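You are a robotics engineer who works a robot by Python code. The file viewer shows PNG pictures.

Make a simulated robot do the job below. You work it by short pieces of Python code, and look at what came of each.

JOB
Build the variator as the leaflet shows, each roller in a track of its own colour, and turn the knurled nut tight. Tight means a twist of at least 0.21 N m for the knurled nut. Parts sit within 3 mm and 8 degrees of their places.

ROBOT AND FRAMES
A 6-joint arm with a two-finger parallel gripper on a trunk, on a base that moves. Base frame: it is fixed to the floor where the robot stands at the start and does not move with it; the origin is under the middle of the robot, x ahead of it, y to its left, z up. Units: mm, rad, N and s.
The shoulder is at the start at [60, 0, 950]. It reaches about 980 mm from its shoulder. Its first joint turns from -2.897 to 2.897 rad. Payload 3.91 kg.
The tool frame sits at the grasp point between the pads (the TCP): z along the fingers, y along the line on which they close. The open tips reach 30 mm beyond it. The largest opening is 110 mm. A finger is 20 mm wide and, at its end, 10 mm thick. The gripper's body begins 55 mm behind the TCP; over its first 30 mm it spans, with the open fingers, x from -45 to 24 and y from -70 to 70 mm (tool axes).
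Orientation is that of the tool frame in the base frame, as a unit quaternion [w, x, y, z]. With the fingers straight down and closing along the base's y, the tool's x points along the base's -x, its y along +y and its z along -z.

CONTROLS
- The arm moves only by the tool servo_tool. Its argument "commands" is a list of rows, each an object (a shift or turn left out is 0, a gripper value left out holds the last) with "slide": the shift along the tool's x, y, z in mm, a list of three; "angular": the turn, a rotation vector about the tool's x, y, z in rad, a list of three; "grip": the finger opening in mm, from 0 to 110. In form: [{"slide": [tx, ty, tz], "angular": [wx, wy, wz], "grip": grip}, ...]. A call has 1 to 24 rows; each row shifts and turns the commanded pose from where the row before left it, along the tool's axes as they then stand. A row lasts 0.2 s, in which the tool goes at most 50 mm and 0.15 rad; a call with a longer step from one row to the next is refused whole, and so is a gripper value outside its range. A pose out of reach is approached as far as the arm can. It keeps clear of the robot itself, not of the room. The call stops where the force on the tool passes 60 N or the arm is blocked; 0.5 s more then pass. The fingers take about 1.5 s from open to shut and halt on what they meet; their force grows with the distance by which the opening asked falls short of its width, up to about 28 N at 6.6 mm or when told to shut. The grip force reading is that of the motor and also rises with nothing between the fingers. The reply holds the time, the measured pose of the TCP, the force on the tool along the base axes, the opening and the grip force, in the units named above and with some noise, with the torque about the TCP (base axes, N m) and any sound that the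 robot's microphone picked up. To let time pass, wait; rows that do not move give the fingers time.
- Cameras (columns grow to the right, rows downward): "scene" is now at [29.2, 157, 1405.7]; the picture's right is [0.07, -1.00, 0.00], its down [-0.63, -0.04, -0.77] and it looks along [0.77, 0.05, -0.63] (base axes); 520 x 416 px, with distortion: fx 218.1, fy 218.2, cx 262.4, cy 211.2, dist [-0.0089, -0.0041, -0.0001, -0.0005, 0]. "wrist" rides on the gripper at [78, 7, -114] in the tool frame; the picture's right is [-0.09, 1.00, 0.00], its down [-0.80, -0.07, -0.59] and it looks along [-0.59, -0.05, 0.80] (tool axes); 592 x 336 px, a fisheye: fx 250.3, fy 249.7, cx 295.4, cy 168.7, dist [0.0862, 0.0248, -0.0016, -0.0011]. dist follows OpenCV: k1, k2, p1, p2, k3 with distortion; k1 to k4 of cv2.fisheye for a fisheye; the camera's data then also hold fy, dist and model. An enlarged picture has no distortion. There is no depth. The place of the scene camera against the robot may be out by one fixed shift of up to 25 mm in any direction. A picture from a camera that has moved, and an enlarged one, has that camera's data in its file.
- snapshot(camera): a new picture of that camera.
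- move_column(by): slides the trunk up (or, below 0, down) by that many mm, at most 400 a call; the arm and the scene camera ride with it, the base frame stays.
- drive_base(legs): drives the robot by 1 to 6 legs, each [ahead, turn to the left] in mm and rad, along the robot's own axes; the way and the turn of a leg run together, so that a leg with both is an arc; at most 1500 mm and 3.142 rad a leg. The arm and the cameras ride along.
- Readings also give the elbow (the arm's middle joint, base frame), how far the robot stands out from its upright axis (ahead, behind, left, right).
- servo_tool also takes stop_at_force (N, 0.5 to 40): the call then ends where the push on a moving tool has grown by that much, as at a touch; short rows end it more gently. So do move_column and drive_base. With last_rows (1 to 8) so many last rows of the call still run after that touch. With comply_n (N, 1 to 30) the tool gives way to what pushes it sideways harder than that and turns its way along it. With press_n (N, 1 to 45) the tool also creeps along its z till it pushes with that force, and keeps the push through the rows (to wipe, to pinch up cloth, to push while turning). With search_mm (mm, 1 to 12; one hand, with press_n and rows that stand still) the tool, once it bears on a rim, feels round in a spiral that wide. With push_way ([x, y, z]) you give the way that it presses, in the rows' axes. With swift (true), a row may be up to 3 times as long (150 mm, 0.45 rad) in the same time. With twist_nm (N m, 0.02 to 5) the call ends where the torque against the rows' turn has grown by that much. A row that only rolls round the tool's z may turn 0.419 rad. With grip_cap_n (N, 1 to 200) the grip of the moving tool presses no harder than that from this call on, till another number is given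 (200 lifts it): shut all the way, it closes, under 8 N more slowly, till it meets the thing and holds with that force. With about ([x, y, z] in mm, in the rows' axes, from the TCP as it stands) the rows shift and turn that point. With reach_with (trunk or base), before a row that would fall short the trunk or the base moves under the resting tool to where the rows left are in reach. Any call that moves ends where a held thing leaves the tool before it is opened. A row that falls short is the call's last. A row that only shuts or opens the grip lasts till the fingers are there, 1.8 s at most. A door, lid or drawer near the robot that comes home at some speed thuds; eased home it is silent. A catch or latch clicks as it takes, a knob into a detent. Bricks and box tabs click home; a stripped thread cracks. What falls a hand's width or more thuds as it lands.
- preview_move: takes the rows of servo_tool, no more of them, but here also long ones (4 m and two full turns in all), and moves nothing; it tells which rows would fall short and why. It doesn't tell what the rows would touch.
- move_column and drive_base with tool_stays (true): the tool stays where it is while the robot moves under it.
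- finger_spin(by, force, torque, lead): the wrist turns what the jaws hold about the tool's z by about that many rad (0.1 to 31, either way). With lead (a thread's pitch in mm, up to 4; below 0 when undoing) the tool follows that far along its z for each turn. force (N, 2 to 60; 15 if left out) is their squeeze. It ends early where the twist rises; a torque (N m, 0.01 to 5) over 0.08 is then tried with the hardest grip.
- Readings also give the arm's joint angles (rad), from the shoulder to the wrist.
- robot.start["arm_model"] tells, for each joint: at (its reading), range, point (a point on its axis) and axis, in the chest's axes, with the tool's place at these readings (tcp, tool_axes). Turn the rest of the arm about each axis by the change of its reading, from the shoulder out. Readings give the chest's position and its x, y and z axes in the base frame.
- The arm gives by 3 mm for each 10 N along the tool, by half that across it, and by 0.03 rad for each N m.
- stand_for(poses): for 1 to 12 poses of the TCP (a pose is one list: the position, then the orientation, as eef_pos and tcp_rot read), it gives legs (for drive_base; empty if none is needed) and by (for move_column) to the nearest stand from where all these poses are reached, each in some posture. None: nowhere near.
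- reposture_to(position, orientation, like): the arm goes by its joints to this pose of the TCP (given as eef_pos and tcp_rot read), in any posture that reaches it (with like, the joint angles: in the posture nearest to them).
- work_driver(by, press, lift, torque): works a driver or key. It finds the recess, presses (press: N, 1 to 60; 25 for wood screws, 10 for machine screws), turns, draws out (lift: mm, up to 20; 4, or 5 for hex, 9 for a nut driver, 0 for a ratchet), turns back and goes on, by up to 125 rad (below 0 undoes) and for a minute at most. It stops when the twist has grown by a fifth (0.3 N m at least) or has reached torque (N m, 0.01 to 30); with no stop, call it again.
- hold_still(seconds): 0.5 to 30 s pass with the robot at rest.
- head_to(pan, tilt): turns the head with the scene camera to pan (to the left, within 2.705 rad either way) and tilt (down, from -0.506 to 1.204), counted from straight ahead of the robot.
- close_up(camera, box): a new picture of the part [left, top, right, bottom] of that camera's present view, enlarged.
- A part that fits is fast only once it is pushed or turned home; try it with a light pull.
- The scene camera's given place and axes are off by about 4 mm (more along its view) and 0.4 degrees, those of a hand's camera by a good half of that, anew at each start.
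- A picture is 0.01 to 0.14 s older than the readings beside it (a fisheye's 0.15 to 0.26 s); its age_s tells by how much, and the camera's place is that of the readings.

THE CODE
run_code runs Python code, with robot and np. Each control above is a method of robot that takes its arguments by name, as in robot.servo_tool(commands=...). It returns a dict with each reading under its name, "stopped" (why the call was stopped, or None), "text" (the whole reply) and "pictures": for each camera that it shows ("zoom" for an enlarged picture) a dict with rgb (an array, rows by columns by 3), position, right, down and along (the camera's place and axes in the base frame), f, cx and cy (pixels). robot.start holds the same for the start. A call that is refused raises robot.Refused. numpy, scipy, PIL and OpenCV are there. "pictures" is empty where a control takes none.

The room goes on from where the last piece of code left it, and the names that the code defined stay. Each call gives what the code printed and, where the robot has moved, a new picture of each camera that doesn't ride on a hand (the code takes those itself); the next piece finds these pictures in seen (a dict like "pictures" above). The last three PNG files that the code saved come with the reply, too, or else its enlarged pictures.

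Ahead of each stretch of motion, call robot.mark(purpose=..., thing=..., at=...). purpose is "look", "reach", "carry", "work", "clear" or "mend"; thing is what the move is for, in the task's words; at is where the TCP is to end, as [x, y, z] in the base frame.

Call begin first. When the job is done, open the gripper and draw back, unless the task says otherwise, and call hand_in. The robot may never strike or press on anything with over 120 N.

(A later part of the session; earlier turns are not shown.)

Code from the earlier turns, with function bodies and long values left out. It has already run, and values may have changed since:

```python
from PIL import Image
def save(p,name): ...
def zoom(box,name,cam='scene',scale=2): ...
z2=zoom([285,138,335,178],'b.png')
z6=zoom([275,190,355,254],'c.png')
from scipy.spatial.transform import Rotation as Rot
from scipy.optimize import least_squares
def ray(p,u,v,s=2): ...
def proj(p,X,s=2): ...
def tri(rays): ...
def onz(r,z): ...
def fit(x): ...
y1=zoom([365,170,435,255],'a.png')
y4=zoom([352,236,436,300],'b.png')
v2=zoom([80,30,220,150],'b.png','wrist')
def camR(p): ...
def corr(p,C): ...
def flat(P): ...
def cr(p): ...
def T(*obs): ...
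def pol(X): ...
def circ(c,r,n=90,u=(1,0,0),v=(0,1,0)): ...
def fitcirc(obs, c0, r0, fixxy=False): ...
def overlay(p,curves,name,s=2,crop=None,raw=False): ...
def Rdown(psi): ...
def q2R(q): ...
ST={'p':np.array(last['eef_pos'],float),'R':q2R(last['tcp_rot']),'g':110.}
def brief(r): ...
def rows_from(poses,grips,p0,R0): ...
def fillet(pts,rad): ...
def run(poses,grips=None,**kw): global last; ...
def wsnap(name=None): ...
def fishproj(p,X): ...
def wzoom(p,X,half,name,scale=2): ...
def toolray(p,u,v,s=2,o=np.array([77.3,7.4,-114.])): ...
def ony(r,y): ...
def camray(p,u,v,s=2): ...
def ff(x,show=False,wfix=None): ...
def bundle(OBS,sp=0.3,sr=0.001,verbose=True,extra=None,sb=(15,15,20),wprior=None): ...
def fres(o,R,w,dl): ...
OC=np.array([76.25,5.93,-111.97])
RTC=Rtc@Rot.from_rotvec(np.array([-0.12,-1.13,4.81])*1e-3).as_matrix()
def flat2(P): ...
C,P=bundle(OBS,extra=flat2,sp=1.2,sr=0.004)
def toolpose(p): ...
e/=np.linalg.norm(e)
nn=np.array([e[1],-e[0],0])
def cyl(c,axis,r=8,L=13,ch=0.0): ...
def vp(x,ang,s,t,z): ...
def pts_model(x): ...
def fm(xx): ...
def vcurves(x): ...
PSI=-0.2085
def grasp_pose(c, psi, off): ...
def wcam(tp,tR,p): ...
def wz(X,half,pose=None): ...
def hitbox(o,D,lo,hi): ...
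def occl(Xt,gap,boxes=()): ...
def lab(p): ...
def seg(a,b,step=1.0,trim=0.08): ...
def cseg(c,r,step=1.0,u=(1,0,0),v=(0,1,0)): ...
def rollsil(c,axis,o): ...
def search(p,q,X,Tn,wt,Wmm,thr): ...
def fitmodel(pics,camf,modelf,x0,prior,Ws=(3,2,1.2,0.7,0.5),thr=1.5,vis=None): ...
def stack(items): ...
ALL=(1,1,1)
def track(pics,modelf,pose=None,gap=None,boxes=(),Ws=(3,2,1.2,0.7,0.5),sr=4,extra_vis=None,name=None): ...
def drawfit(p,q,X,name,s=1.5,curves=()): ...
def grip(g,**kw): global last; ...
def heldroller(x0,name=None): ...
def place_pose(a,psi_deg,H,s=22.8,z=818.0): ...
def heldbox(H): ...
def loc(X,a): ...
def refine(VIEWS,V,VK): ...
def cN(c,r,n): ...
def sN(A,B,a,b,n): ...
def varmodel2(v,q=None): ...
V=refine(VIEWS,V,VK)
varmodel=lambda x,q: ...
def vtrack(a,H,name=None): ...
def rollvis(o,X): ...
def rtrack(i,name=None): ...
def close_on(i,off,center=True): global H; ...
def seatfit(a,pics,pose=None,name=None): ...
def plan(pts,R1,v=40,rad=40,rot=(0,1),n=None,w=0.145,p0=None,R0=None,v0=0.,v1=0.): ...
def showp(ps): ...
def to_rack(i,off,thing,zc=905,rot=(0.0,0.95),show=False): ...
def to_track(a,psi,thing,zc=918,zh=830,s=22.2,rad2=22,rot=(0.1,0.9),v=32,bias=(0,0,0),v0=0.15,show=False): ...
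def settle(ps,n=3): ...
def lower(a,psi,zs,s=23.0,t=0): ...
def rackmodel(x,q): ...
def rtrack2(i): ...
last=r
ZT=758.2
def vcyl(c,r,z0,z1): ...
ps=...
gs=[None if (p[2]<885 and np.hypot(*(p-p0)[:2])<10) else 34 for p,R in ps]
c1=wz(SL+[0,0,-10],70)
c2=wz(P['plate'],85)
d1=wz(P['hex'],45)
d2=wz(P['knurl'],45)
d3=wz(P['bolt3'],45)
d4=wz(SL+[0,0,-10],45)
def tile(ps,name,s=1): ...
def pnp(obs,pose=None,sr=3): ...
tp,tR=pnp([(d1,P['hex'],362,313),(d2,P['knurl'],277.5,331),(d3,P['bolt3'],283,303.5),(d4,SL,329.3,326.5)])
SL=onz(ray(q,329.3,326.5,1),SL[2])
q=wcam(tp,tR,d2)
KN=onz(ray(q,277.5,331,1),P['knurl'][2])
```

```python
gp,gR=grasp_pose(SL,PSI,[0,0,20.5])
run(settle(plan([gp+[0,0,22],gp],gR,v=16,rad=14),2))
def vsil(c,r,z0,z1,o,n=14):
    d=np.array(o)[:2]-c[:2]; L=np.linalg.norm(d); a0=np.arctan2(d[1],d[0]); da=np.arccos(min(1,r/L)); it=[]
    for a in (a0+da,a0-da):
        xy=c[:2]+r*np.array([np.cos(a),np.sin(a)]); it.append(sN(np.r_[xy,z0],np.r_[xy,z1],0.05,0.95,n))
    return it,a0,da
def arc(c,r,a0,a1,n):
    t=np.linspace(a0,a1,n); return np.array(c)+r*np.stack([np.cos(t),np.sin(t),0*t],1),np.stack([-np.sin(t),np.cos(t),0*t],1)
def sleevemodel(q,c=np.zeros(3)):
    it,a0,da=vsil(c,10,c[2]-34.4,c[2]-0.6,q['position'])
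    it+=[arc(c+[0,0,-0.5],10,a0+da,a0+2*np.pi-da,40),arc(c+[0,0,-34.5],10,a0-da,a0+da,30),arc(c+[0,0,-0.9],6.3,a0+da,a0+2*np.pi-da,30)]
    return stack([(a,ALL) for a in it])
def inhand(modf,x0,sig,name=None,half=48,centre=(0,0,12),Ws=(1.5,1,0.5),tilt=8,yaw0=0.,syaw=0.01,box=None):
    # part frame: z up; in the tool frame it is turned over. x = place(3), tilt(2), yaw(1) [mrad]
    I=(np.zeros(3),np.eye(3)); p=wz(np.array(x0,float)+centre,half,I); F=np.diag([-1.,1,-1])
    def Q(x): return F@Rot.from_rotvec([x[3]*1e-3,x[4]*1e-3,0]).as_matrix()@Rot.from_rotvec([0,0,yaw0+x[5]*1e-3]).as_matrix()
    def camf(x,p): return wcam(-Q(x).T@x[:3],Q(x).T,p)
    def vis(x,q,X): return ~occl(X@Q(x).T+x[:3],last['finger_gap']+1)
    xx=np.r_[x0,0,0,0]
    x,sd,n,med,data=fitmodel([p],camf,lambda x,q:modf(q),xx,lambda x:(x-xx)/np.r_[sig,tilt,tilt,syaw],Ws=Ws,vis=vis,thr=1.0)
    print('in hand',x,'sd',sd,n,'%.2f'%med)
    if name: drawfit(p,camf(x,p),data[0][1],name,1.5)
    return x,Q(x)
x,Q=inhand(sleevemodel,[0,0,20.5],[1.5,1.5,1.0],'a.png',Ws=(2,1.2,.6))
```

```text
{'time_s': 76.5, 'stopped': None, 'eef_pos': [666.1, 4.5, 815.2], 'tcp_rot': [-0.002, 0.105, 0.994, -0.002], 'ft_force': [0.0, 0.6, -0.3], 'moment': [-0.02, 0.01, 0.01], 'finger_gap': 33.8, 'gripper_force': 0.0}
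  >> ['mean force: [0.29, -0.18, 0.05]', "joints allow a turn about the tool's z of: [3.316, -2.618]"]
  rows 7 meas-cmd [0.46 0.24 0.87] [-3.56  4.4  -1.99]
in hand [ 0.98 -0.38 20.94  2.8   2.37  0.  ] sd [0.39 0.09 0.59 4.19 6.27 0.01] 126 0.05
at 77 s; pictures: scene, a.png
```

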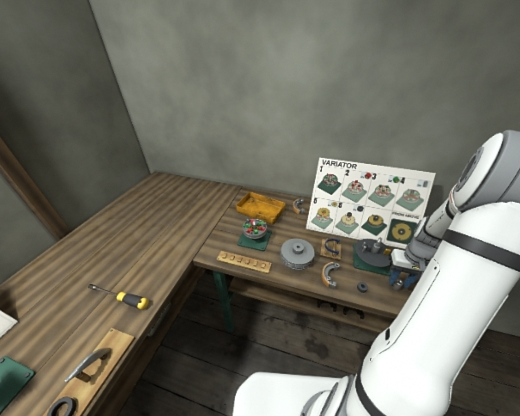

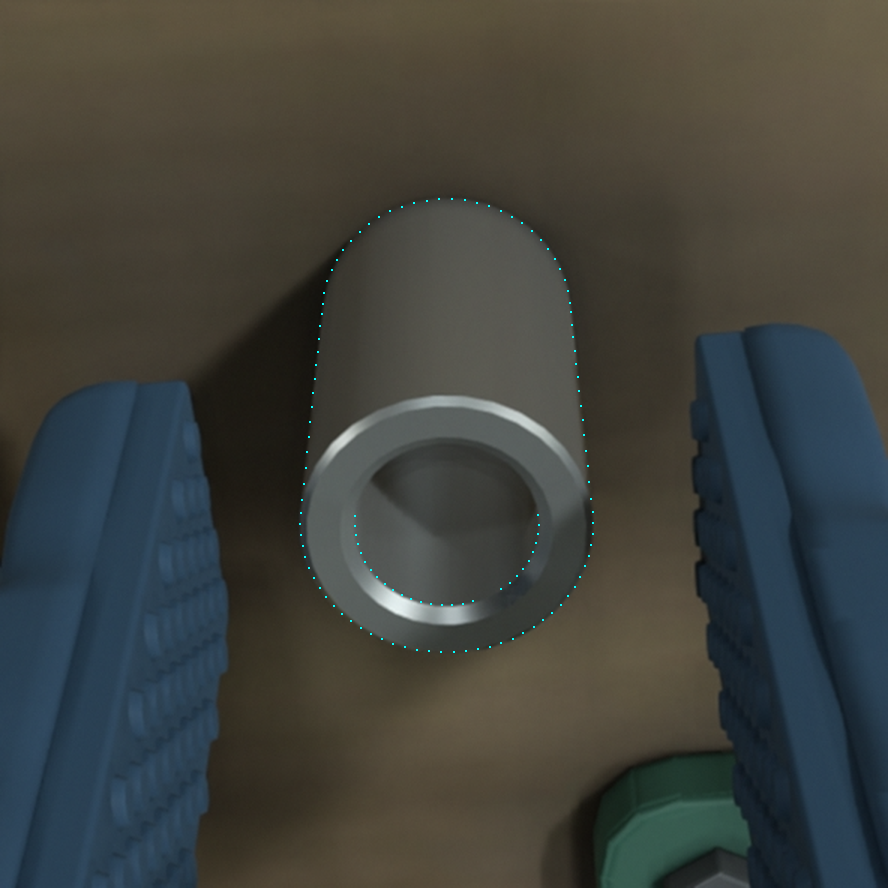

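```python
ST['p']=SL-ST['R']@x[:3]
grip(0)
HS=x[:3].copy(); HS[1]=0
AX=np.array([V['cx'],V['cy'],0.]); R1=Rdown(PSI)
tgt=AX+[0,0,863+35]-R1@HS; bias=np.array([0.5,3.0,-3.0]); aim=tgt-bias; p0=ST['p']
ps=plan([[p0[0],p0[1],935],[aim[0],aim[1],950],aim],R1,v=47,rad=[90,28],v0=0.05)
showp(ps)
robot.mark(purpose='carry',thing='steel sleeve',at=(AX+[0,0,860]).tolist())
run(settle(ps,3)); ST['p']=tgt.copy()
x,Q=inhand(sleevemodel,HS,[0.4,0.3,0.6],'b.png',Ws=(1.5,1,.5))
def vtrack0(boxes,name=None,Ws=(3,2,1.2,0.6,0.4),pose=None):
    b1=wz(vp(V,0,0,0,822),85,pose)
    tp,tR=track([b1],varmodel,pose,boxes=boxes,Ws=Ws,name=name,extra_vis=rollvis); ST['p'],ST['R']=tp,tR
    print('tcp-ax',tp-AX,'rot',Rot.from_matrix(tR@Rdown(np.arctan2(-tR[1,0],-tR[0,0])).T).as_rotvec()*1e3,'yaw %.2f'%np.degrees(np.arctan2(-tR[1,0],-tR[0,0]))); return b1
SB=[(HS+[-10.5,-10.5,-.5],HS+[10.5,10.5,35.5])]
b1=vtrack0(SB,'a.png')
print('sleeve bottom',ST['p']+ST['R']@(x[:3]+Q@[0,0,-35])-AX,'top',ST['p']+ST['R']@x[:3]-AX)
```

```text
{'time_s': 77.3, 'stopped': None, 'eef_pos': [666.2, 4.6, 814.9], 'tcp_rot': [-0.002, 0.104, 0.995, 0.0], 'ft_force': [0.4, 0.1, -0.1], 'moment': [0.01, -0.02, -0.01], 'finger_gap': 19.1, 'gripper_force': 28.4}
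  >> ['mean force: [-0.11, -0.18, 0.12]', "joints allow a turn about the tool's z of: [3.316, -2.618]"]
667 4 821 (-12); 667 4 835 (-12); 667 5 858 (-12); 669 11 887 (-12); 677 30 918 (-12); 691 68 935 (-12); 708 112 938 (-12); 725 155 940 (-12); 742 199 941 (-12); 759 243 942 (-12); 776 287 944 (-12); 793 330 945 (-12); 810 374 946 (-12); 826 416 948 (-12); 839 450 949 (-12); 850 477 949 (-12); 855 492 938 (-12); 856 495 926 (-12); 856 495 922 (-12)
{'time_s': 81.8, 'stopped': None, 'eef_pos': [855.7, 494.0, 920.5], 'tcp_rot': [-0.002, 0.104, 0.995, 0.0], 'ft_force': [-0.3, 0.0, 0.4], 'moment': [0.02, 0.01, -0.02], 'finger_gap': 19.1, 'gripper_force': 28.1}
  >> ['mean force: [-0.03, -0.22, -0.63]', "joints allow a turn about the tool's z of: [2.269, -3.491]"]
  rows 22 meas-cmd [-0.72 -0.71 -1.44] [0.42 3.98 0.21]
in hand [ 0.87 -0.09 20.61 -4.99  4.22  0.  ] sd [0.25 0.11 0.4  4.49 5.48 0.01] 109 0.07
track d [ 0.36 -2.26  2.41  0.47  0.18 -2.28] sd [0.35 0.36 0.26 3.49 3.68 1.84] n 227 med 0.08
tcp-ax [  1.32  -2.46 921.35] rot [ 0.47  0.18 -0.  ] yaw -12.08
sleeve bottom [  0.26  -2.48 865.74] top [  0.45  -2.36 900.74]
at 82 s; pictures: scene, b.png, a.png
```

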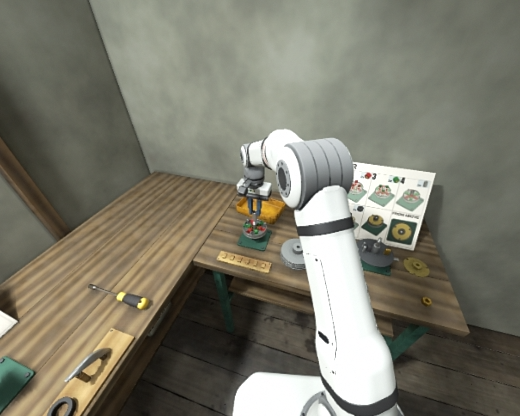

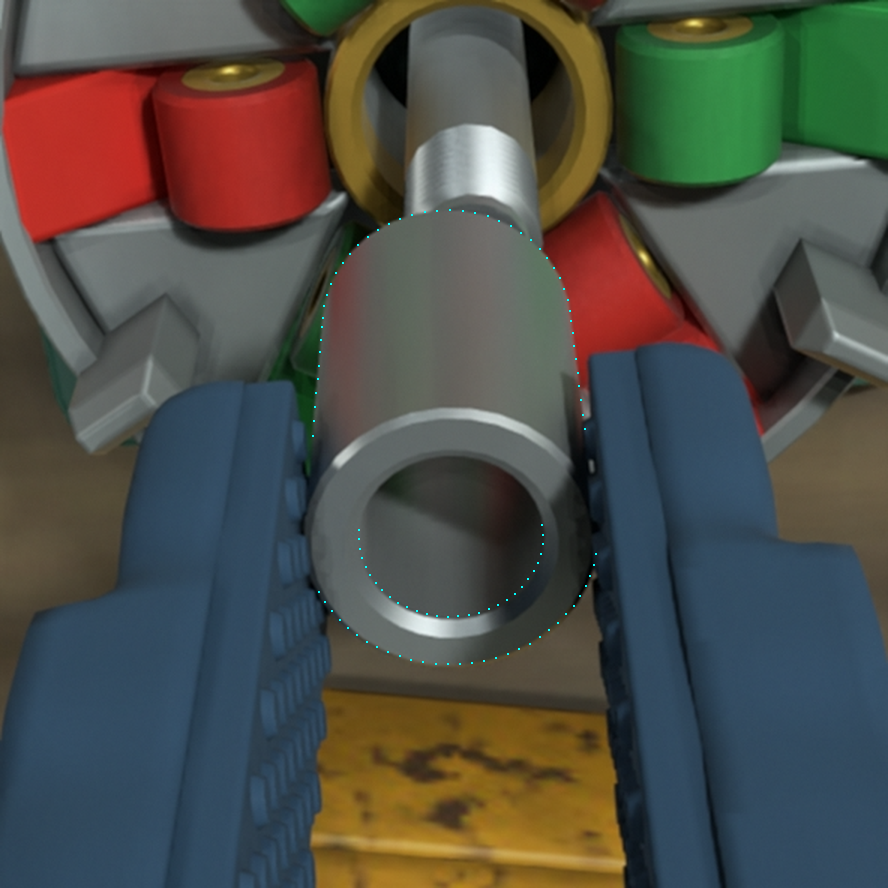

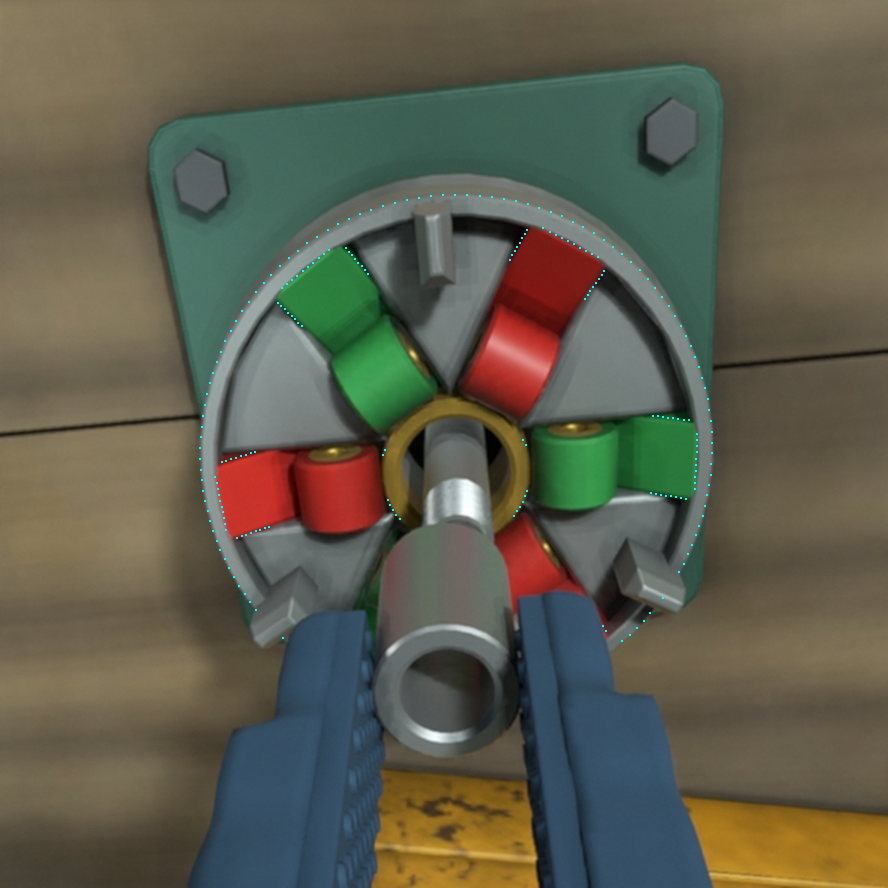

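```python
HS=np.array([0.9,-0.05,20.65]); R1=Rdown(PSI)
ps=[(AX+[0,0,z]-R1@HS,R1) for z in (897,892.5,888,883,875,865,855,847,842,840)]
r=run(settle(ps,2),stop_at_force=8)
b1=vtrack0(SB,'a.png',Ws=(2,1.2,.6,.4))
print('sleeve top',ST['p']+ST['R']@HS-AX)
```

```text
{'time_s': 85.0, 'stopped': None, 'eef_pos': [856.1, 495.9, 860.2], 'tcp_rot': [-0.003, 0.105, 0.994, -0.001], 'ft_force': [-2.5, -1.3, -0.3], 'moment': [-0.02, 0.05, 0.04], 'finger_gap': 19.1, 'gripper_force': 28.1}
  >> ['mean force: [-3.16, -0.89, 0.6]', "joints allow a turn about the tool's z of: [2.269, -3.491]"]
  rows 12 meas-cmd [-0.75 -1.87 -0.45] [-1.37  6.18 -1.99]
track d [ 0.53  0.22 -1.07 -0.32  3.   -1.43] sd [0.12 0.11 0.17 2.64 2.98 1.93] n 242 med 0.06
tcp-ax [  1.42   0.08 859.58] rot [-0.32  3.    0.  ] yaw -12.03
sleeve top [  0.47   0.21 838.93]
at 85 s; pictures: scene, a.png
```

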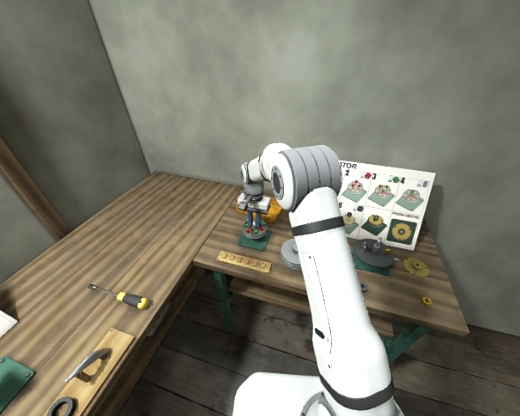

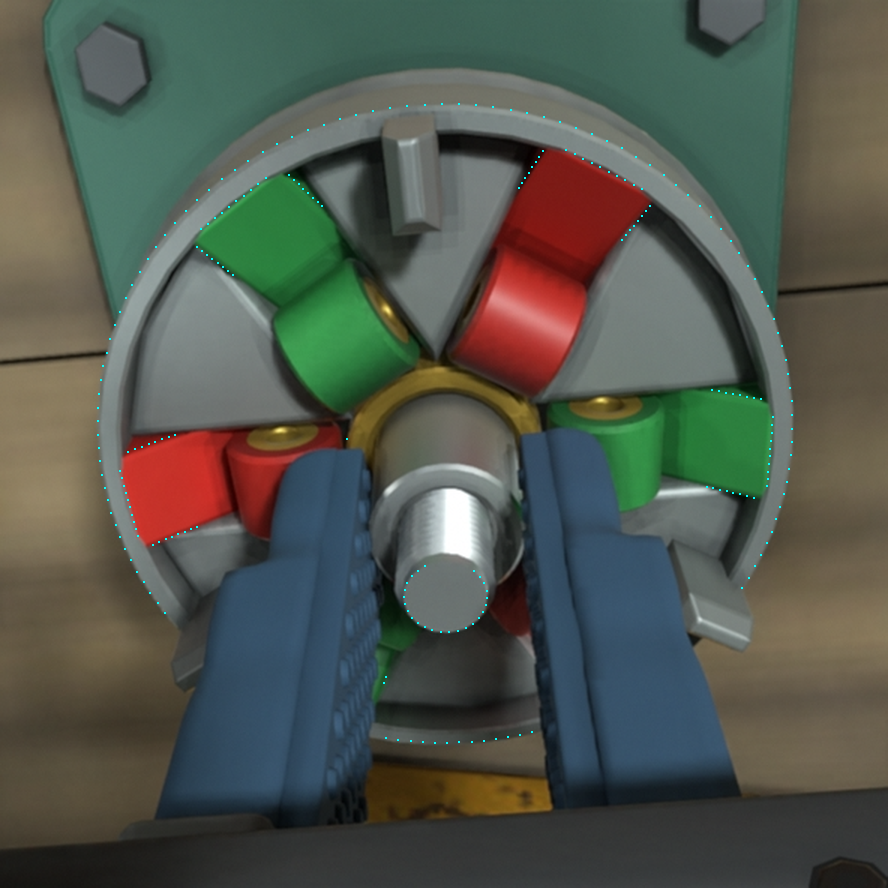

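```python
robot.mark(purpose='clear',thing='steel sleeve',at=(ST['p']+[0,0,50]).tolist())
r=robot.servo_tool(commands=[{'grip':28},{},{}]); last=r; brief(r)
b1=vtrack0(SB,None,Ws=(2,1.2,.6,.4))
b2=wz(AX+[0,0,828],45); q=wcam(ST['p'],ST['R'],b2)
drawfit(b2,q,np.zeros((0,3))+AX,'a.png',1.5,[circ(AX+[0,0,z],10) for z in (828,)])
zz=zoom([238,212,274,241],'c.png',scale=1.5)
```

```text
{'time_s': 86.0, 'stopped': None, 'eef_pos': [856.4, 496.0, 859.9], 'tcp_rot': [-0.003, 0.105, 0.994, -0.001], 'ft_force': [-0.4, -0.6, -0.6], 'moment': [-0.02, 0.03, 0.02], 'finger_gap': 27.9, 'gripper_force': 0.0}
  >> ['mean force: [-0.89, -0.44, 0.21]', "joints allow a turn about the tool's z of: [2.269, -3.491]"]
track d [ 0.38  0.05 -0.42  0.39  2.42 -0.33] sd [0.11 0.12 0.17 2.79 2.69 1.85] n 252 med 0.06
tcp-ax [  1.8    0.13 859.17] rot [0.08 5.42 0.  ] yaw -12.05
c.png 14.37 times; it has an f, cx and cy of its own 3134.0 351.5 -11.3 (417, 520, 3)
at 86 s; pictures: scene, a.png, c.png
```

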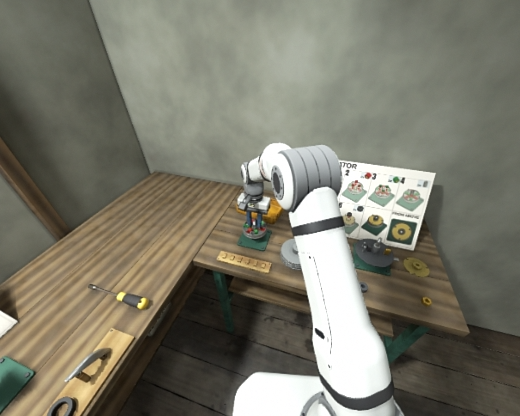

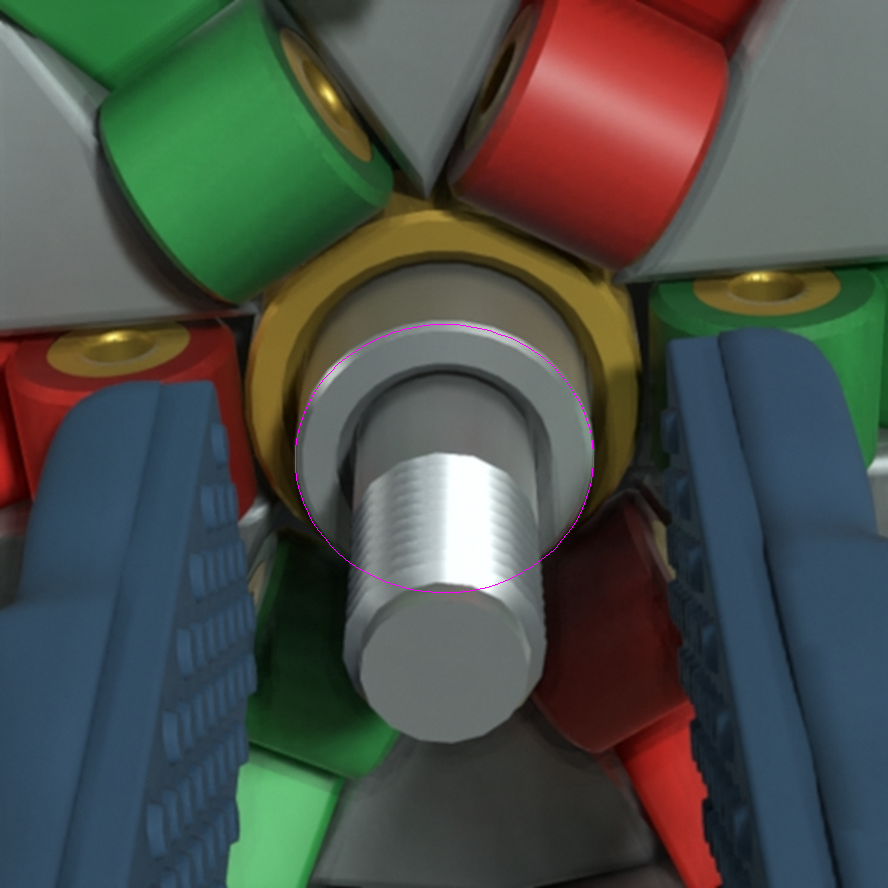

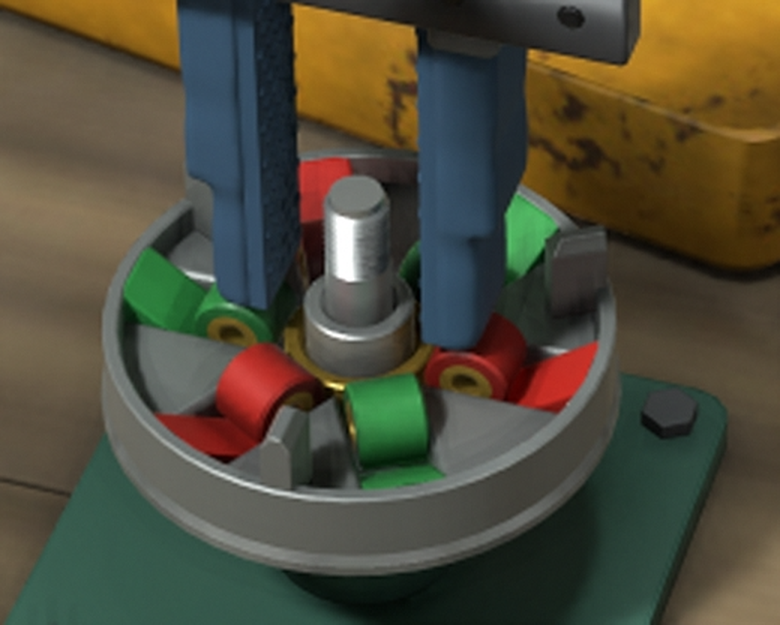

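```python
PL=P['plate'].copy()
for nm,p,pts in [('A',v2,[(421,781),(444,789),(419,755),(446,769)]),('B',v2,[(316,878),(328,899),(291,879),(305,902)]),('C',v2,[(541,961),(530,972),(564,980),(551,990)]),('A',y4,[(758,475),(786,484)]),('B',y4,[(906,402),(918,421)]),('C',y4,[(694,311),(680,320)])]:
    X=np.array([onz(ray(cr(p),*uv),ZT+2.3) for uv in pts])-PL; m=X[:2].mean(0)
    print(nm,'ang %.1f r %.1f w %.1f'%(np.degrees(np.arctan2(m[1],m[0])),np.hypot(*m[:2]),np.linalg.norm(X[0]-X[1])))
for nm,o in {'leaf br':[(z6,748,266),(y4,757,201),(v2,492,1101)],'digit3':[(z2,303,245),(y1,267,63)],'digit4':[(z2,752,302),(y1,545,104)],'cam top':[(y4,447,188),(v2,718,1008)],'lever end':[(y4,571,310),(v2,614,922)]}.items():
    X,er=T(*o); print(nm,X,er,'rel plate (fwd,left)',(X-PL)@nn,(X-PL)@e)
```

```text
A ang 148.8 r 34.6 w 6.1
B ang -90.9 r 35.1 w 7.0
C ang 27.9 r 34.7 w 6.6
A ang 148.9 r 33.8 w 7.2
B ang -91.0 r 35.3 w 6.8
C ang 27.9 r 34.7 w 7.0
leaf br [ 838.71 -129.38  762.04] [0.15, 0.21, 0.35] rel plate (fwd,left) 82.01341871767912 -8.010757638212086
digit3 [1004.01   42.78  989.37] [0.1, 0.1] rel plate (fwd,left) 207.93754604039842 194.736693804282
digit4 [984.15 -56.52 987.82] [0.17, 0.17] rel plate (fwd,left) 209.13958130160904 93.47631996191532
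cam top [777.19  12.15 825.2 ] [0.63, 0.63] rel plate (fwd,left) -7.566298594923959 117.65948696267618
lever end [765.45 -32.51 788.99] [0.31, 0.31] rel plate (fwd,left) -9.77225298487377 71.53119008239517
at 86 s; pictures: none, as the robot has not moved
```

```python
p0=ST['p']; PSP=np.radians(-18); R1=Rdown(PSP)
up=[(p0+[0,0,dz],ST['R']) for dz in (6,21)]
ps=up+plan([[p0[0],p0[1],932],[PL[0],PL[1],932],[PL[0],PL[1],828]],R1,v=48,rad=[30,65],rot=(0.1,0.8),p0=up[-1][0],v0=0.5)
showp(ps); print(len(ps))
gs=[None if (p[2]<885 and np.hypot(*(p-p0)[:2])<10) else 44 for p,R in ps]
pv=robot.preview_move(commands=rows_from(ps,gs,ST['p'],ST['R'])); print(pv['text'])
if 'every row' in pv['text']:
    robot.mark(purpose='reach',thing='ramp plate (yellow, with three notches)',at=[PL[0],PL[1],796])
    n=min(3,24-len(ps)); run(settle(ps,n),gs+[44]*n)
    g1=wz(PL+[0,0,-8],75); Image.fromarray(np.asarray(g1['rgb']).astype(np.uint8)).resize((1184,1184),Image.LANCZOS).save('a.png')
```

```text
858 498 865 (-12); 858 498 880 (-12); 858 498 906 (-12); 855 483 929 (-12); 850 450 932 (-12); 844 413 932 (-13); 837 373 932 (-13); 830 328 932 (-14); 823 281 932 (-14); 815 235 932 (-15); 808 188 932 (-15); 800 142 932 (-16); 793 95 932 (-16); 785 49 932 (-16); 777 2 932 (-17); 770 -44 932 (-17); 763 -84 919 (-18); 761 -102 890 (-18); 760 -105 863 (-18); 760 -105 843 (-18); 760 -105 832 (-18); 760 -105 828 (-18)
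22
every row is in reach
{'time_s': 90.9, 'stopped': None, 'eef_pos': [760.8, -105.9, 827.5], 'tcp_rot': [0.0, 0.154, 0.988, 0.0], 'ft_force': [0.7, -0.1, 0.1], 'moment': [0.04, 0.02, -0.01], 'finger_gap': 43.9, 'gripper_force': 0.0}
  >> ['mean force: [0.19, -0.33, -0.14]', "joints allow a turn about the tool's z of: [3.316, -2.618]"]
  rows 24 meas-cmd [ 0.65 -1.39 -0.5 ] [-0.    0.    4.91]
at 91 s; pictures: scene, a.png
```

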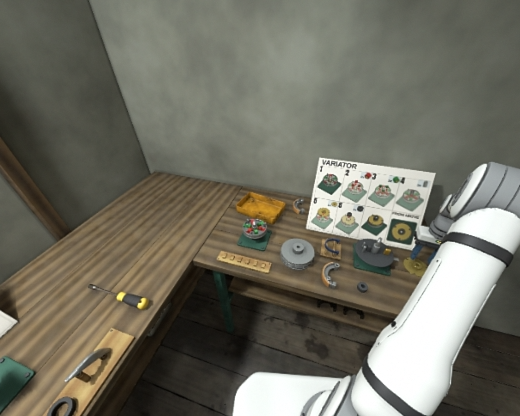

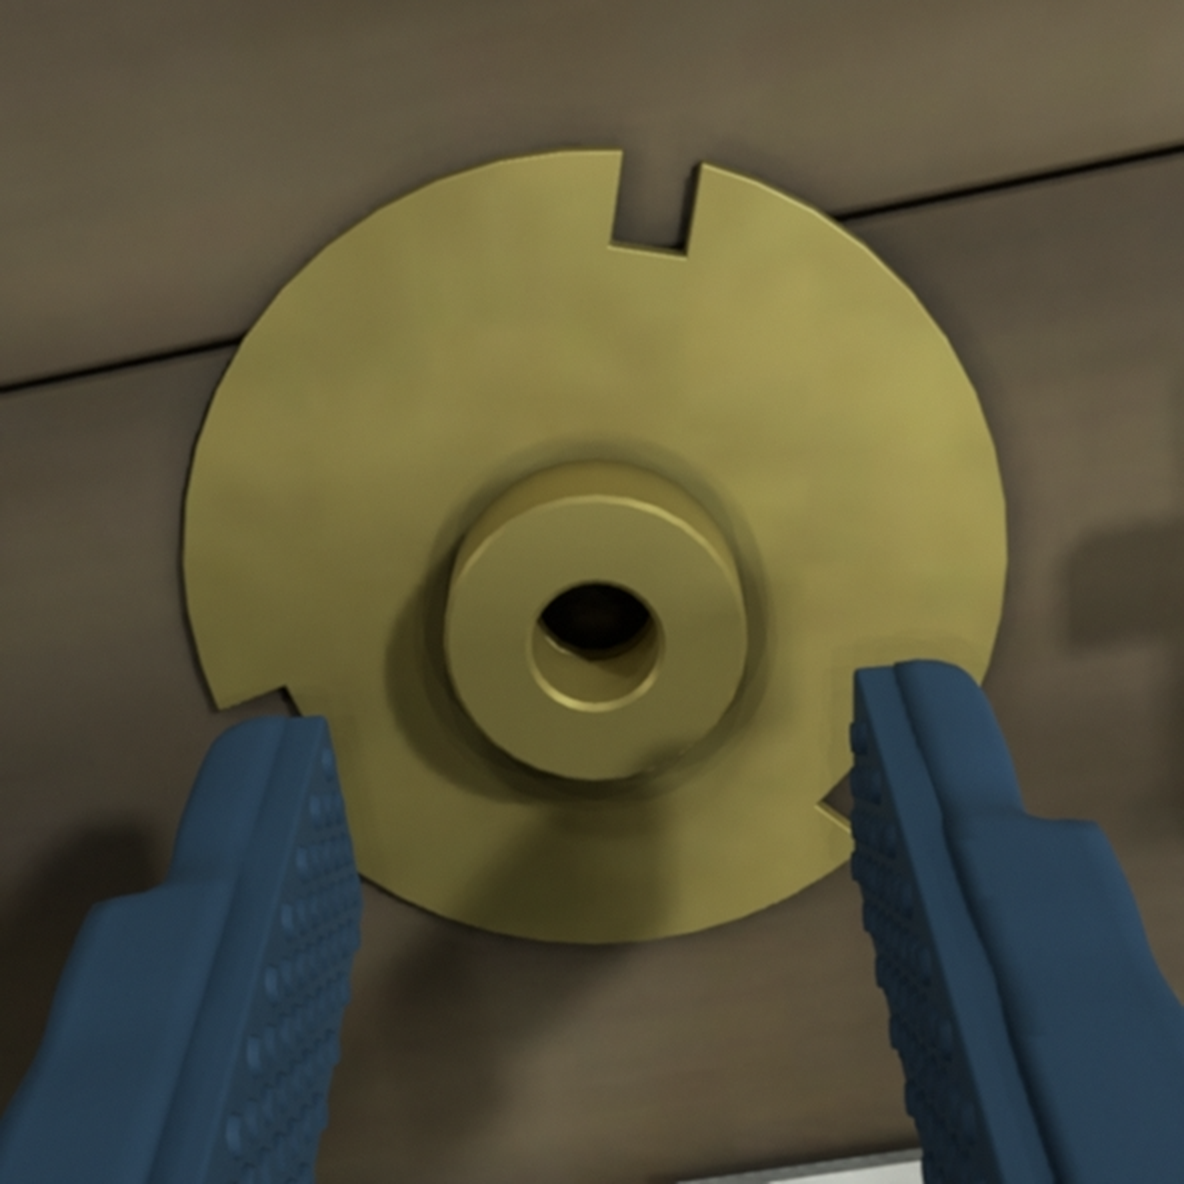

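```python
Rn=ST['R']
def toolpt(p,u,v,z,s=2):
    d=RTC@camray(p,u,v,s); return OC+d*(z-OC[2])/d[2]
def circfit(X):
    s=least_squares(lambda x:np.hypot(X[:,0]-x[0],X[:,1]-x[1])-x[2],np.r_[X[:,:2].mean(0),15]); return s.x,np.abs(s.fun).max()
for zt in (54,55.5,57):
    hub=circfit(np.array([toolpt(g1,u,v,zt+.5) for u,v in [(445,635),(748,635),(597,780),(490,742),(706,735)]]))
    print(zt,'hub',hub,'hole',circfit(np.array([toolpt(g1,u,v,zt) for u,v in [(526,645),(667,645),(597,713),(596,579)]])))
    for dz in (10.5,12):
        print('   rim',dz,circfit(np.array([toolpt(g1,u,v,zt+dz) for u,v in [(183,555),(1007,555),(600,944),(420,908),(800,873),(240,345),(948,345)]])))
```

```text
54 hub (array([ 3.09,  0.14, 14.96]), np.float64(0.12806626728517578)) hole (array([3.06, 0.2 , 6.99]), np.float64(0.048034542618551335))
   rim 10.5 (array([ 3.93, -0.19, 41.89]), np.float64(1.3163465125131069))
   rim 12 (array([ 3.31, -0.25, 42.25]), np.float64(1.3275354515680462))
55.5 hub (array([ 2.43,  0.09, 15.09]), np.float64(0.12922022755791573)) hole (array([2.39, 0.15, 7.06]), np.float64(0.04846866680819506))
   rim 10.5 (array([ 3.31, -0.25, 42.25]), np.float64(1.3275354515680462))
   rim 12 (array([ 2.7, -0.3, 42.6]), np.float64(1.3387244514574945))
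57 hub (array([ 1.77,  0.03, 15.23]), np.float64(0.13037418470115192)) hole (array([1.73, 0.09, 7.12]), np.float64(0.04890279323289537))
   rim 10.5 (array([ 2.7, -0.3, 42.6]), np.float64(1.3387244514574945))
   rim 12 (array([ 2.09, -0.35, 42.96]), np.float64(1.3499134063176257))
at 91 s; pictures: none, as the robot has not moved
```

```python
PD=dict(R=42.7,dz=12.0,nw=3.6,nr=34.6)
YEL=(0.4,0.4,1)
def platemodel(q,D=None):
    D=D or PD; o=q['position']; a0=np.arctan2(o[1],o[0]); it=[]
    for k in range(3):
        a=k*2*np.pi/3; it.append((arc([0,0,-D['dz']],D['R'],a+0.12,a+2*np.pi/3-0.12,50),YEL))
        u=np.array([np.cos(a),np.sin(a),0]);w=np.array([-np.sin(a),np.cos(a),0]);z=np.array([0,0,-D['dz']])
        for sg in (1,-1): it.append((sN(u*D['nr']+sg*w*D['nw']+z,u*D['R']+sg*w*D['nw']+z,.15,.85,12),YEL))
        it.append((sN(u*D['nr']+w*D['nw']+z,u*D['nr']-w*D['nw']+z,.2,.8,8),YEL))
    it.append((arc([0,0,-0.5],15,a0+1.6,a0+2*np.pi-1.6,40),ALL))
    it.append((arc([0,0,-0.6],6.35,a0-0.9,a0+0.9,14),ALL))
    return stack(it)
yaw0=np.radians(148.7)-PSP
for R_,dz_ in ((42.4,12),(42.7,12),(43,12),(42.7,11),(42.7,13)):
    PD.update(R=R_,dz=dz_); print(R_,dz_,end=' ')
    x,Q=inhand(platemodel,[2.5,0,55.3],[2,2,2],None,half=75,centre=(0,0,8),Ws=(2,1.2,.6,.4),tilt=4,yaw0=yaw0,syaw=30)
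PD.update(R=42.7,dz=12)
x,Q=inhand(platemodel,[2.5,0,55.3],[2,2,2],'a.png',half=75,centre=(0,0,8),Ws=(2,1.2,.6,.4),tilt=4,yaw0=yaw0,syaw=30)
```

```text
42.4 12 in hand [ 3.13  0.15 53.99 -1.44 -2.48 -0.06] sd [0.08 0.07 0.22 3.3  3.09 2.45] 240 0.06
42.7 12 in hand [ 2.63  0.1  55.13 -1.09 -2.13 -0.45] sd [0.08 0.07 0.21 3.2  3.01 2.37] 240 0.04
43 12 in hand [ 2.15  0.07 56.23 -0.59 -1.29 -0.83] sd [0.08 0.07 0.21 3.22 2.99 2.34] 242 0.04
42.7 11 in hand [ 2.6   0.08 55.87 -0.13  1.87 -0.87] sd [0.08 0.07 0.22 3.27 3.17 2.35] 242 0.06
42.7 13 in hand [ 2.65  0.11 54.26 -1.14 -3.71 -0.24] sd [0.09 0.08 0.23 3.31 3.27 2.38] 241 0.07
in hand [ 2.63  0.11 55.14 -1.06 -2.1  -0.52] sd [0.08 0.07 0.21 3.2  3.   2.37] 240 0.04
at 91 s; pictures: a.png
```

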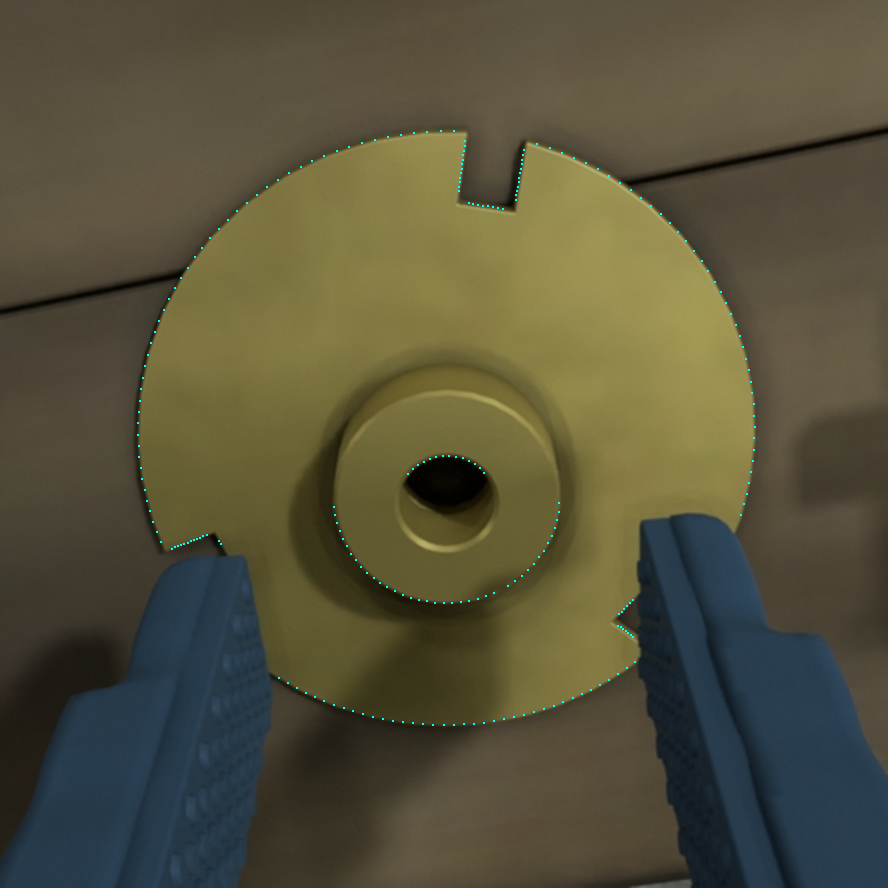

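```python
ST['p']=PL-ST['R']@x[:3]
gp,gR=grasp_pose(PL,PSP,[0,0,24.0])
run(settle(plan([gp+[0,0,14],gp],gR,v=12,rad=10),2))
x,Q=inhand(platemodel,[0,0,24],[1.5,1.5,1.5],None,half=88,centre=(0,0,8),Ws=(2,1.2,.6,.4),tilt=4,yaw0=yaw0,syaw=30)
if abs(x[0])<2 and abs(x[1])<1.5 and 22.3<x[2]<25.8:
    ST['p']=PL-ST['R']@x[:3]
    r=robot.servo_tool(commands=[{'grip':0},{}]); last=r; brief(r)
    x,Q=inhand(platemodel,x[:3],[1.5,1.5,1.5],'a.png',half=88,centre=(0,0,8),Ws=(2,1.2,.6,.4),tilt=6,yaw0=yaw0,syaw=30)
```

```text
{'time_s': 92.2, 'stopped': None, 'eef_pos': [757.6, -104.0, 795.4], 'tcp_rot': [0.0, 0.154, 0.988, 0.0], 'ft_force': [-0.2, -1.2, 0.1], 'moment': [-0.03, 0.02, 0.02], 'finger_gap': 43.9, 'gripper_force': 0.0}
  >> ['mean force: [0.02, -0.34, 0.11]', "joints allow a turn about the tool's z of: [3.316, -2.618]"]
  rows 6 meas-cmd [-2.55  0.51 -1.24] [ 0.   -0.    4.91]
in hand [-0.84 -0.21 23.69 -0.9  -1.81  0.18] sd [0.09 0.08 0.19 3.33 2.85 3.14] 213 0.04
{'time_s': 93.2, 'stopped': None, 'eef_pos': [757.9, -104.2, 795.5], 'tcp_rot': [0.0, 0.154, 0.988, -0.001], 'ft_force': [-0.8, 1.4, 0.1], 'moment': [0.02, 0.04, -0.04], 'finger_gap': 29.1, 'gripper_force': 28.0}
  >> ['mean force: [-0.16, -0.02, 0.27]', "joints allow a turn about the tool's z of: [3.316, -2.618]"]
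in hand [-0.43 -0.13 23.41 -1.04 -2.22 -0.66] sd [0.09 0.09 0.2  4.66 3.48 3.25] 189 0.04
at 93 s; pictures: scene, a.png
```

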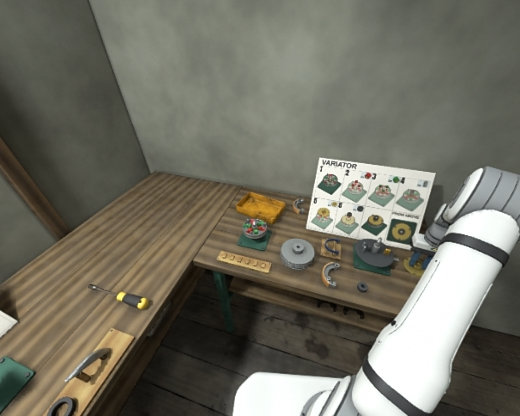

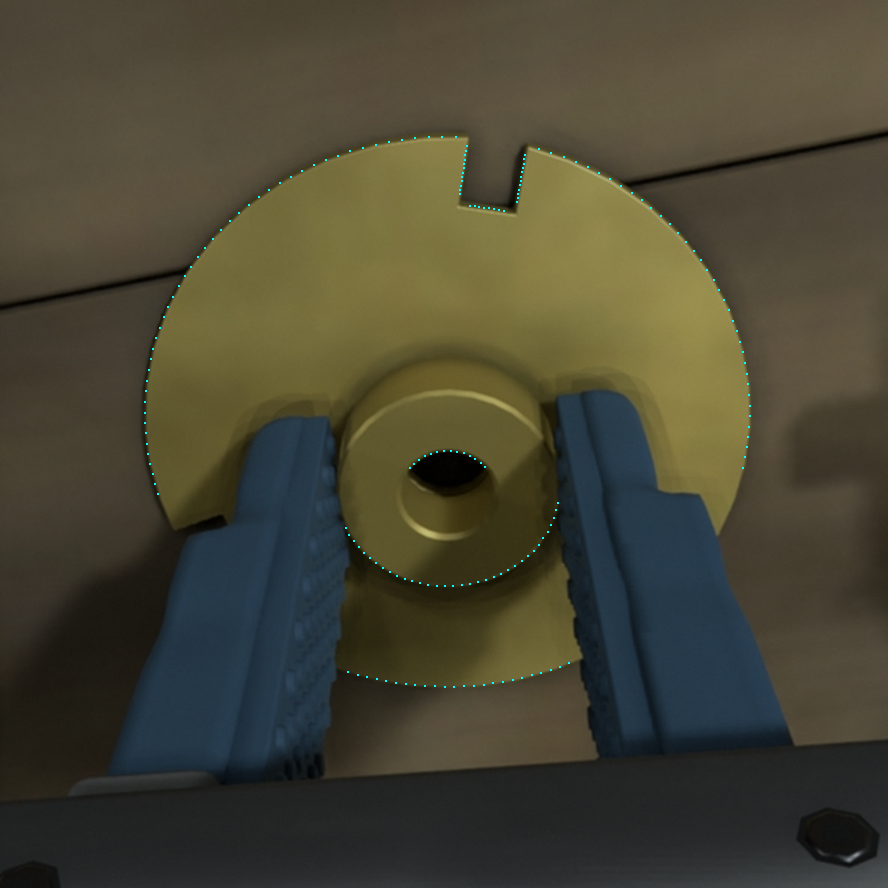

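```python
HP=x[:3].copy(); PYAW=yaw0+x[5]*1e-3
PSV=np.radians(167.7)-PYAW; R1=Rdown(PSV); print(np.degrees(PSV))
tgt=AX+[0,0,877]-R1@HP; p0=ST['p']
ps=plan([[p0[0],p0[1],940],[tgt[0],tgt[1],932],tgt],R1,v=49,rad=[65,30],rot=(0.25,0.85),v0=0.1)
showp(ps); print(len(ps))
robot.mark(purpose='carry',thing='ramp plate (yellow, with three notches)',at=(AX+[0,0,866]).tolist())
run(settle(ps,min(3,24-len(ps))))
x,Q=inhand(platemodel,HP,[.5,.5,.5],None,half=88,centre=(0,0,8),Ws=(1.2,.6,.4),tilt=10,yaw0=PYAW,syaw=30)
k1=wz(AX+[-25,5,815],95); Image.fromarray(np.asarray(k1['rgb']).astype(np.uint8)).resize((1184,1184),Image.LANCZOS).save('a.png')
```

```text
1.0380613176274454
759 -104 805 (-18); 759 -104 819 (-18); 759 -104 840 (-18); 759 -104 868 (-18); 760 -100 902 (-18); 764 -76 932 (-18); 771 -31 939 (-17); 779 16 938 (-15); 786 63 938 (-14); 794 110 937 (-12); 801 157 937 (-10); 809 204 936 (-9); 816 251 935 (-7); 824 298 935 (-5); 831 346 934 (-4); 838 391 933 (-2); 845 430 933 (-0); 850 462 932 (1); 854 486 928 (1); 855 496 914 (1); 856 498 904 (1); 856 498 900 (1)
22
{'time_s': 98.3, 'stopped': None, 'eef_pos': [852.8, 497.9, 902.7], 'tcp_rot': [0.0, -0.009, 1.0, -0.001], 'ft_force': [0.2, -1.1, -1.3], 'moment': [0.03, 0.03, 0.0], 'finger_gap': 29.1, 'gripper_force': 27.6}
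  >> ['mean force: [0.65, -0.01, -1.57]', "joints allow a turn about the tool's z of: [2.618, -3.316]"]
  rows 24 meas-cmd [-2.73 -0.13  2.29] [-2.   -0.02 -0.12]
in hand [-0.33 -0.05 23.38 -3.24 -4.97  0.15] sd [0.1  0.11 0.2  6.06 4.08 3.3 ] 190 0.07
at 98 s; pictures: scene, a.png
```

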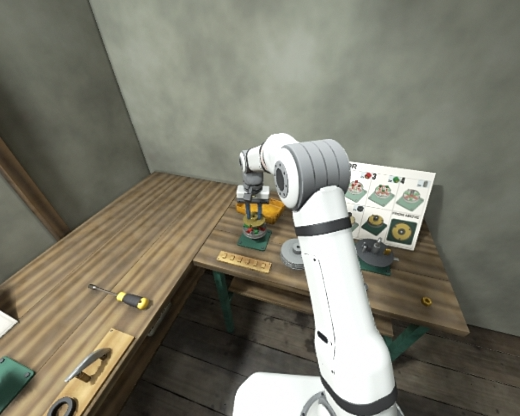

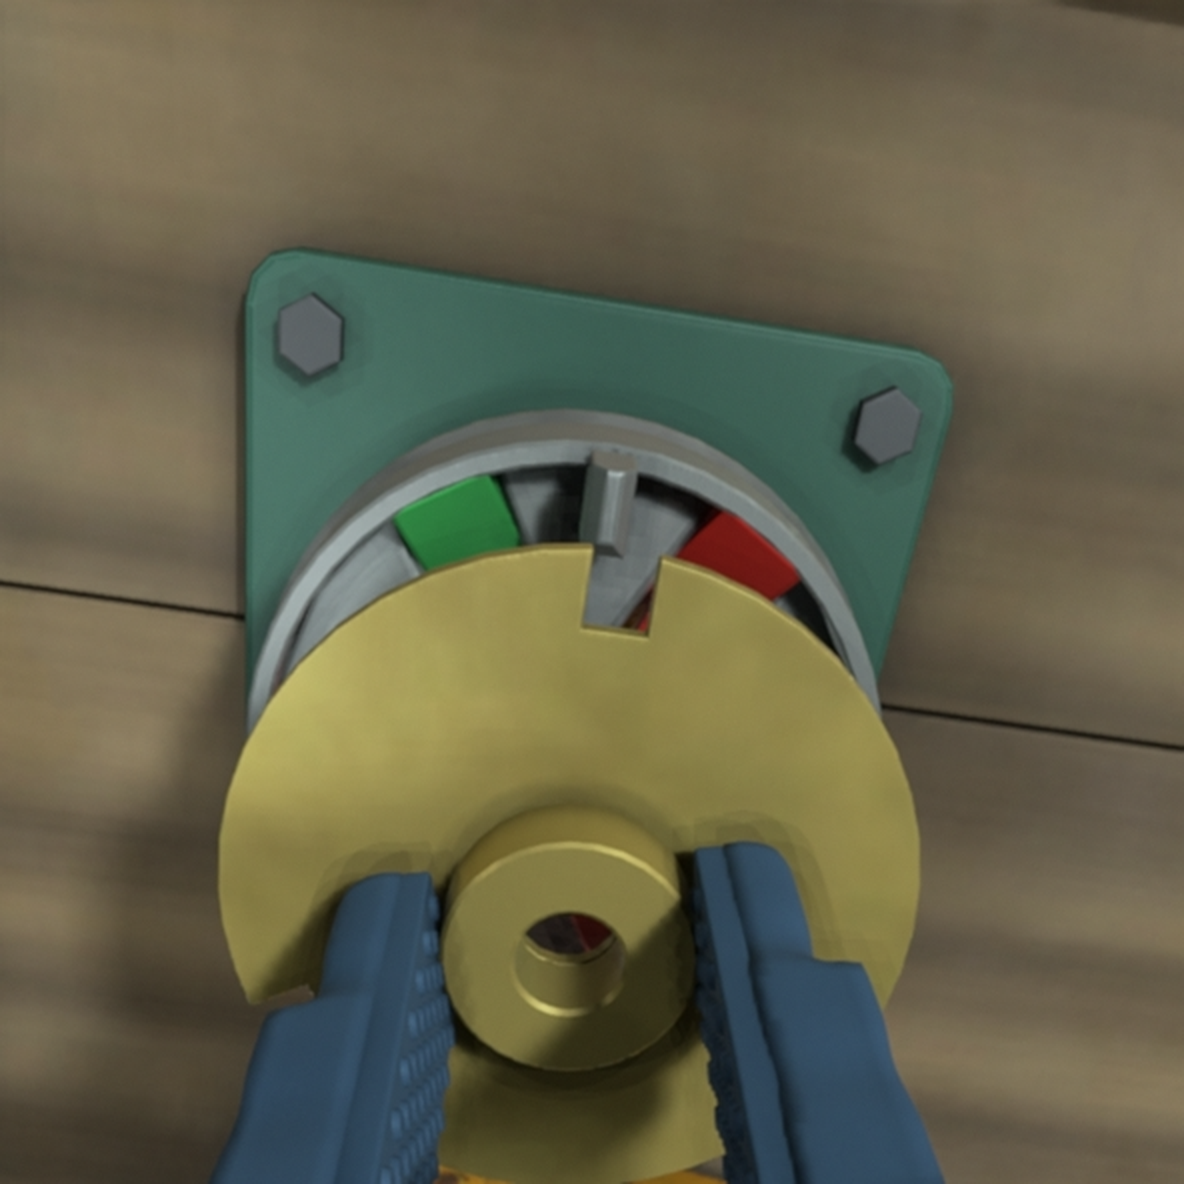

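```python
HP=x[:3].copy(); QP=Q.copy()
def platevis(o,X):
    c=ST['p']+ST['R']@HP; zc=c[2]-12; t=(zc-o[2])/(X[:,2]-o[2]); Y=o+(X-o)*t[:,None]
    return (np.hypot(Y[:,0]-c[0],Y[:,1]-c[1])>44.8)&rollvis(o,X)
tp,tR=track([k1],varmodel,Ws=(3,2,1.2,.6,.4),extra_vis=platevis); print(tp-AX)
q=wcam(tp,tR,k1)
hexR=[(312,297),(343,318),(341,358),(310,377),(279,357),(281,317)]; hexL=[(894,389),(921,408),(914,445),(884,464),(857,446),(863,408)]
for nm,hx in (('boltNR',hexR),('boltNL',hexL)):
    X=np.array([onz(ray(q,*uv),769.27) for uv in hx]); c=X.mean(0); d=X-c
    print(nm,c-P[nm],np.hypot(d[:,0],d[:,1]),np.degrees(np.arctan2(d[:,1],d[:,0]))%60)
```

```text
track d [-1.47  0.53  2.14  0.4   0.34 -1.28] sd [0.32 0.32 0.6  3.88 3.96 2.56] n 111 med 0.06
[ -1.9    0.65 902.55]
boltNR [-0.    0.34 -0.01] [5.55 5.98 5.3  5.55 6.05 5.24] [47.66 52.25 53.49 47.62 51.95 53.1 ]
boltNL [0.59 0.78 0.02] [5.52 5.6  5.3  5.55 5.63 5.39] [55.23 55.35 55.24 55.74 55.85 54.65]
at 98 s; pictures: none, as the robot has not moved
```

```python
ST['p'],ST['R']=tp,tR
k2=wz(vp(V,168,40,0,835),30); q=wcam(tp,tR,k2)
cv=[np.array([vp(V,168,35.3,t,832),vp(V,168,46.5,t,832)]) for t in (-2.8,2.8)]+[np.array([vp(V,168,35.3,0,836),vp(V,168,46.5,0,836)])]
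drawfit(k2,q,np.zeros((0,3))+AX,'b.png',1,cv)
print('hub bottom now',tp+tR@(HP+QP@[0,0,-14.3])-AX,'notch angle',np.degrees(np.arctan2(*(tR@QP@[1,0,0])[1::-1])))
```

```text
hub bottom now [ -1.51   0.57 864.87] notch angle 167.63525657876636
at 98 s; pictures: b.png
```

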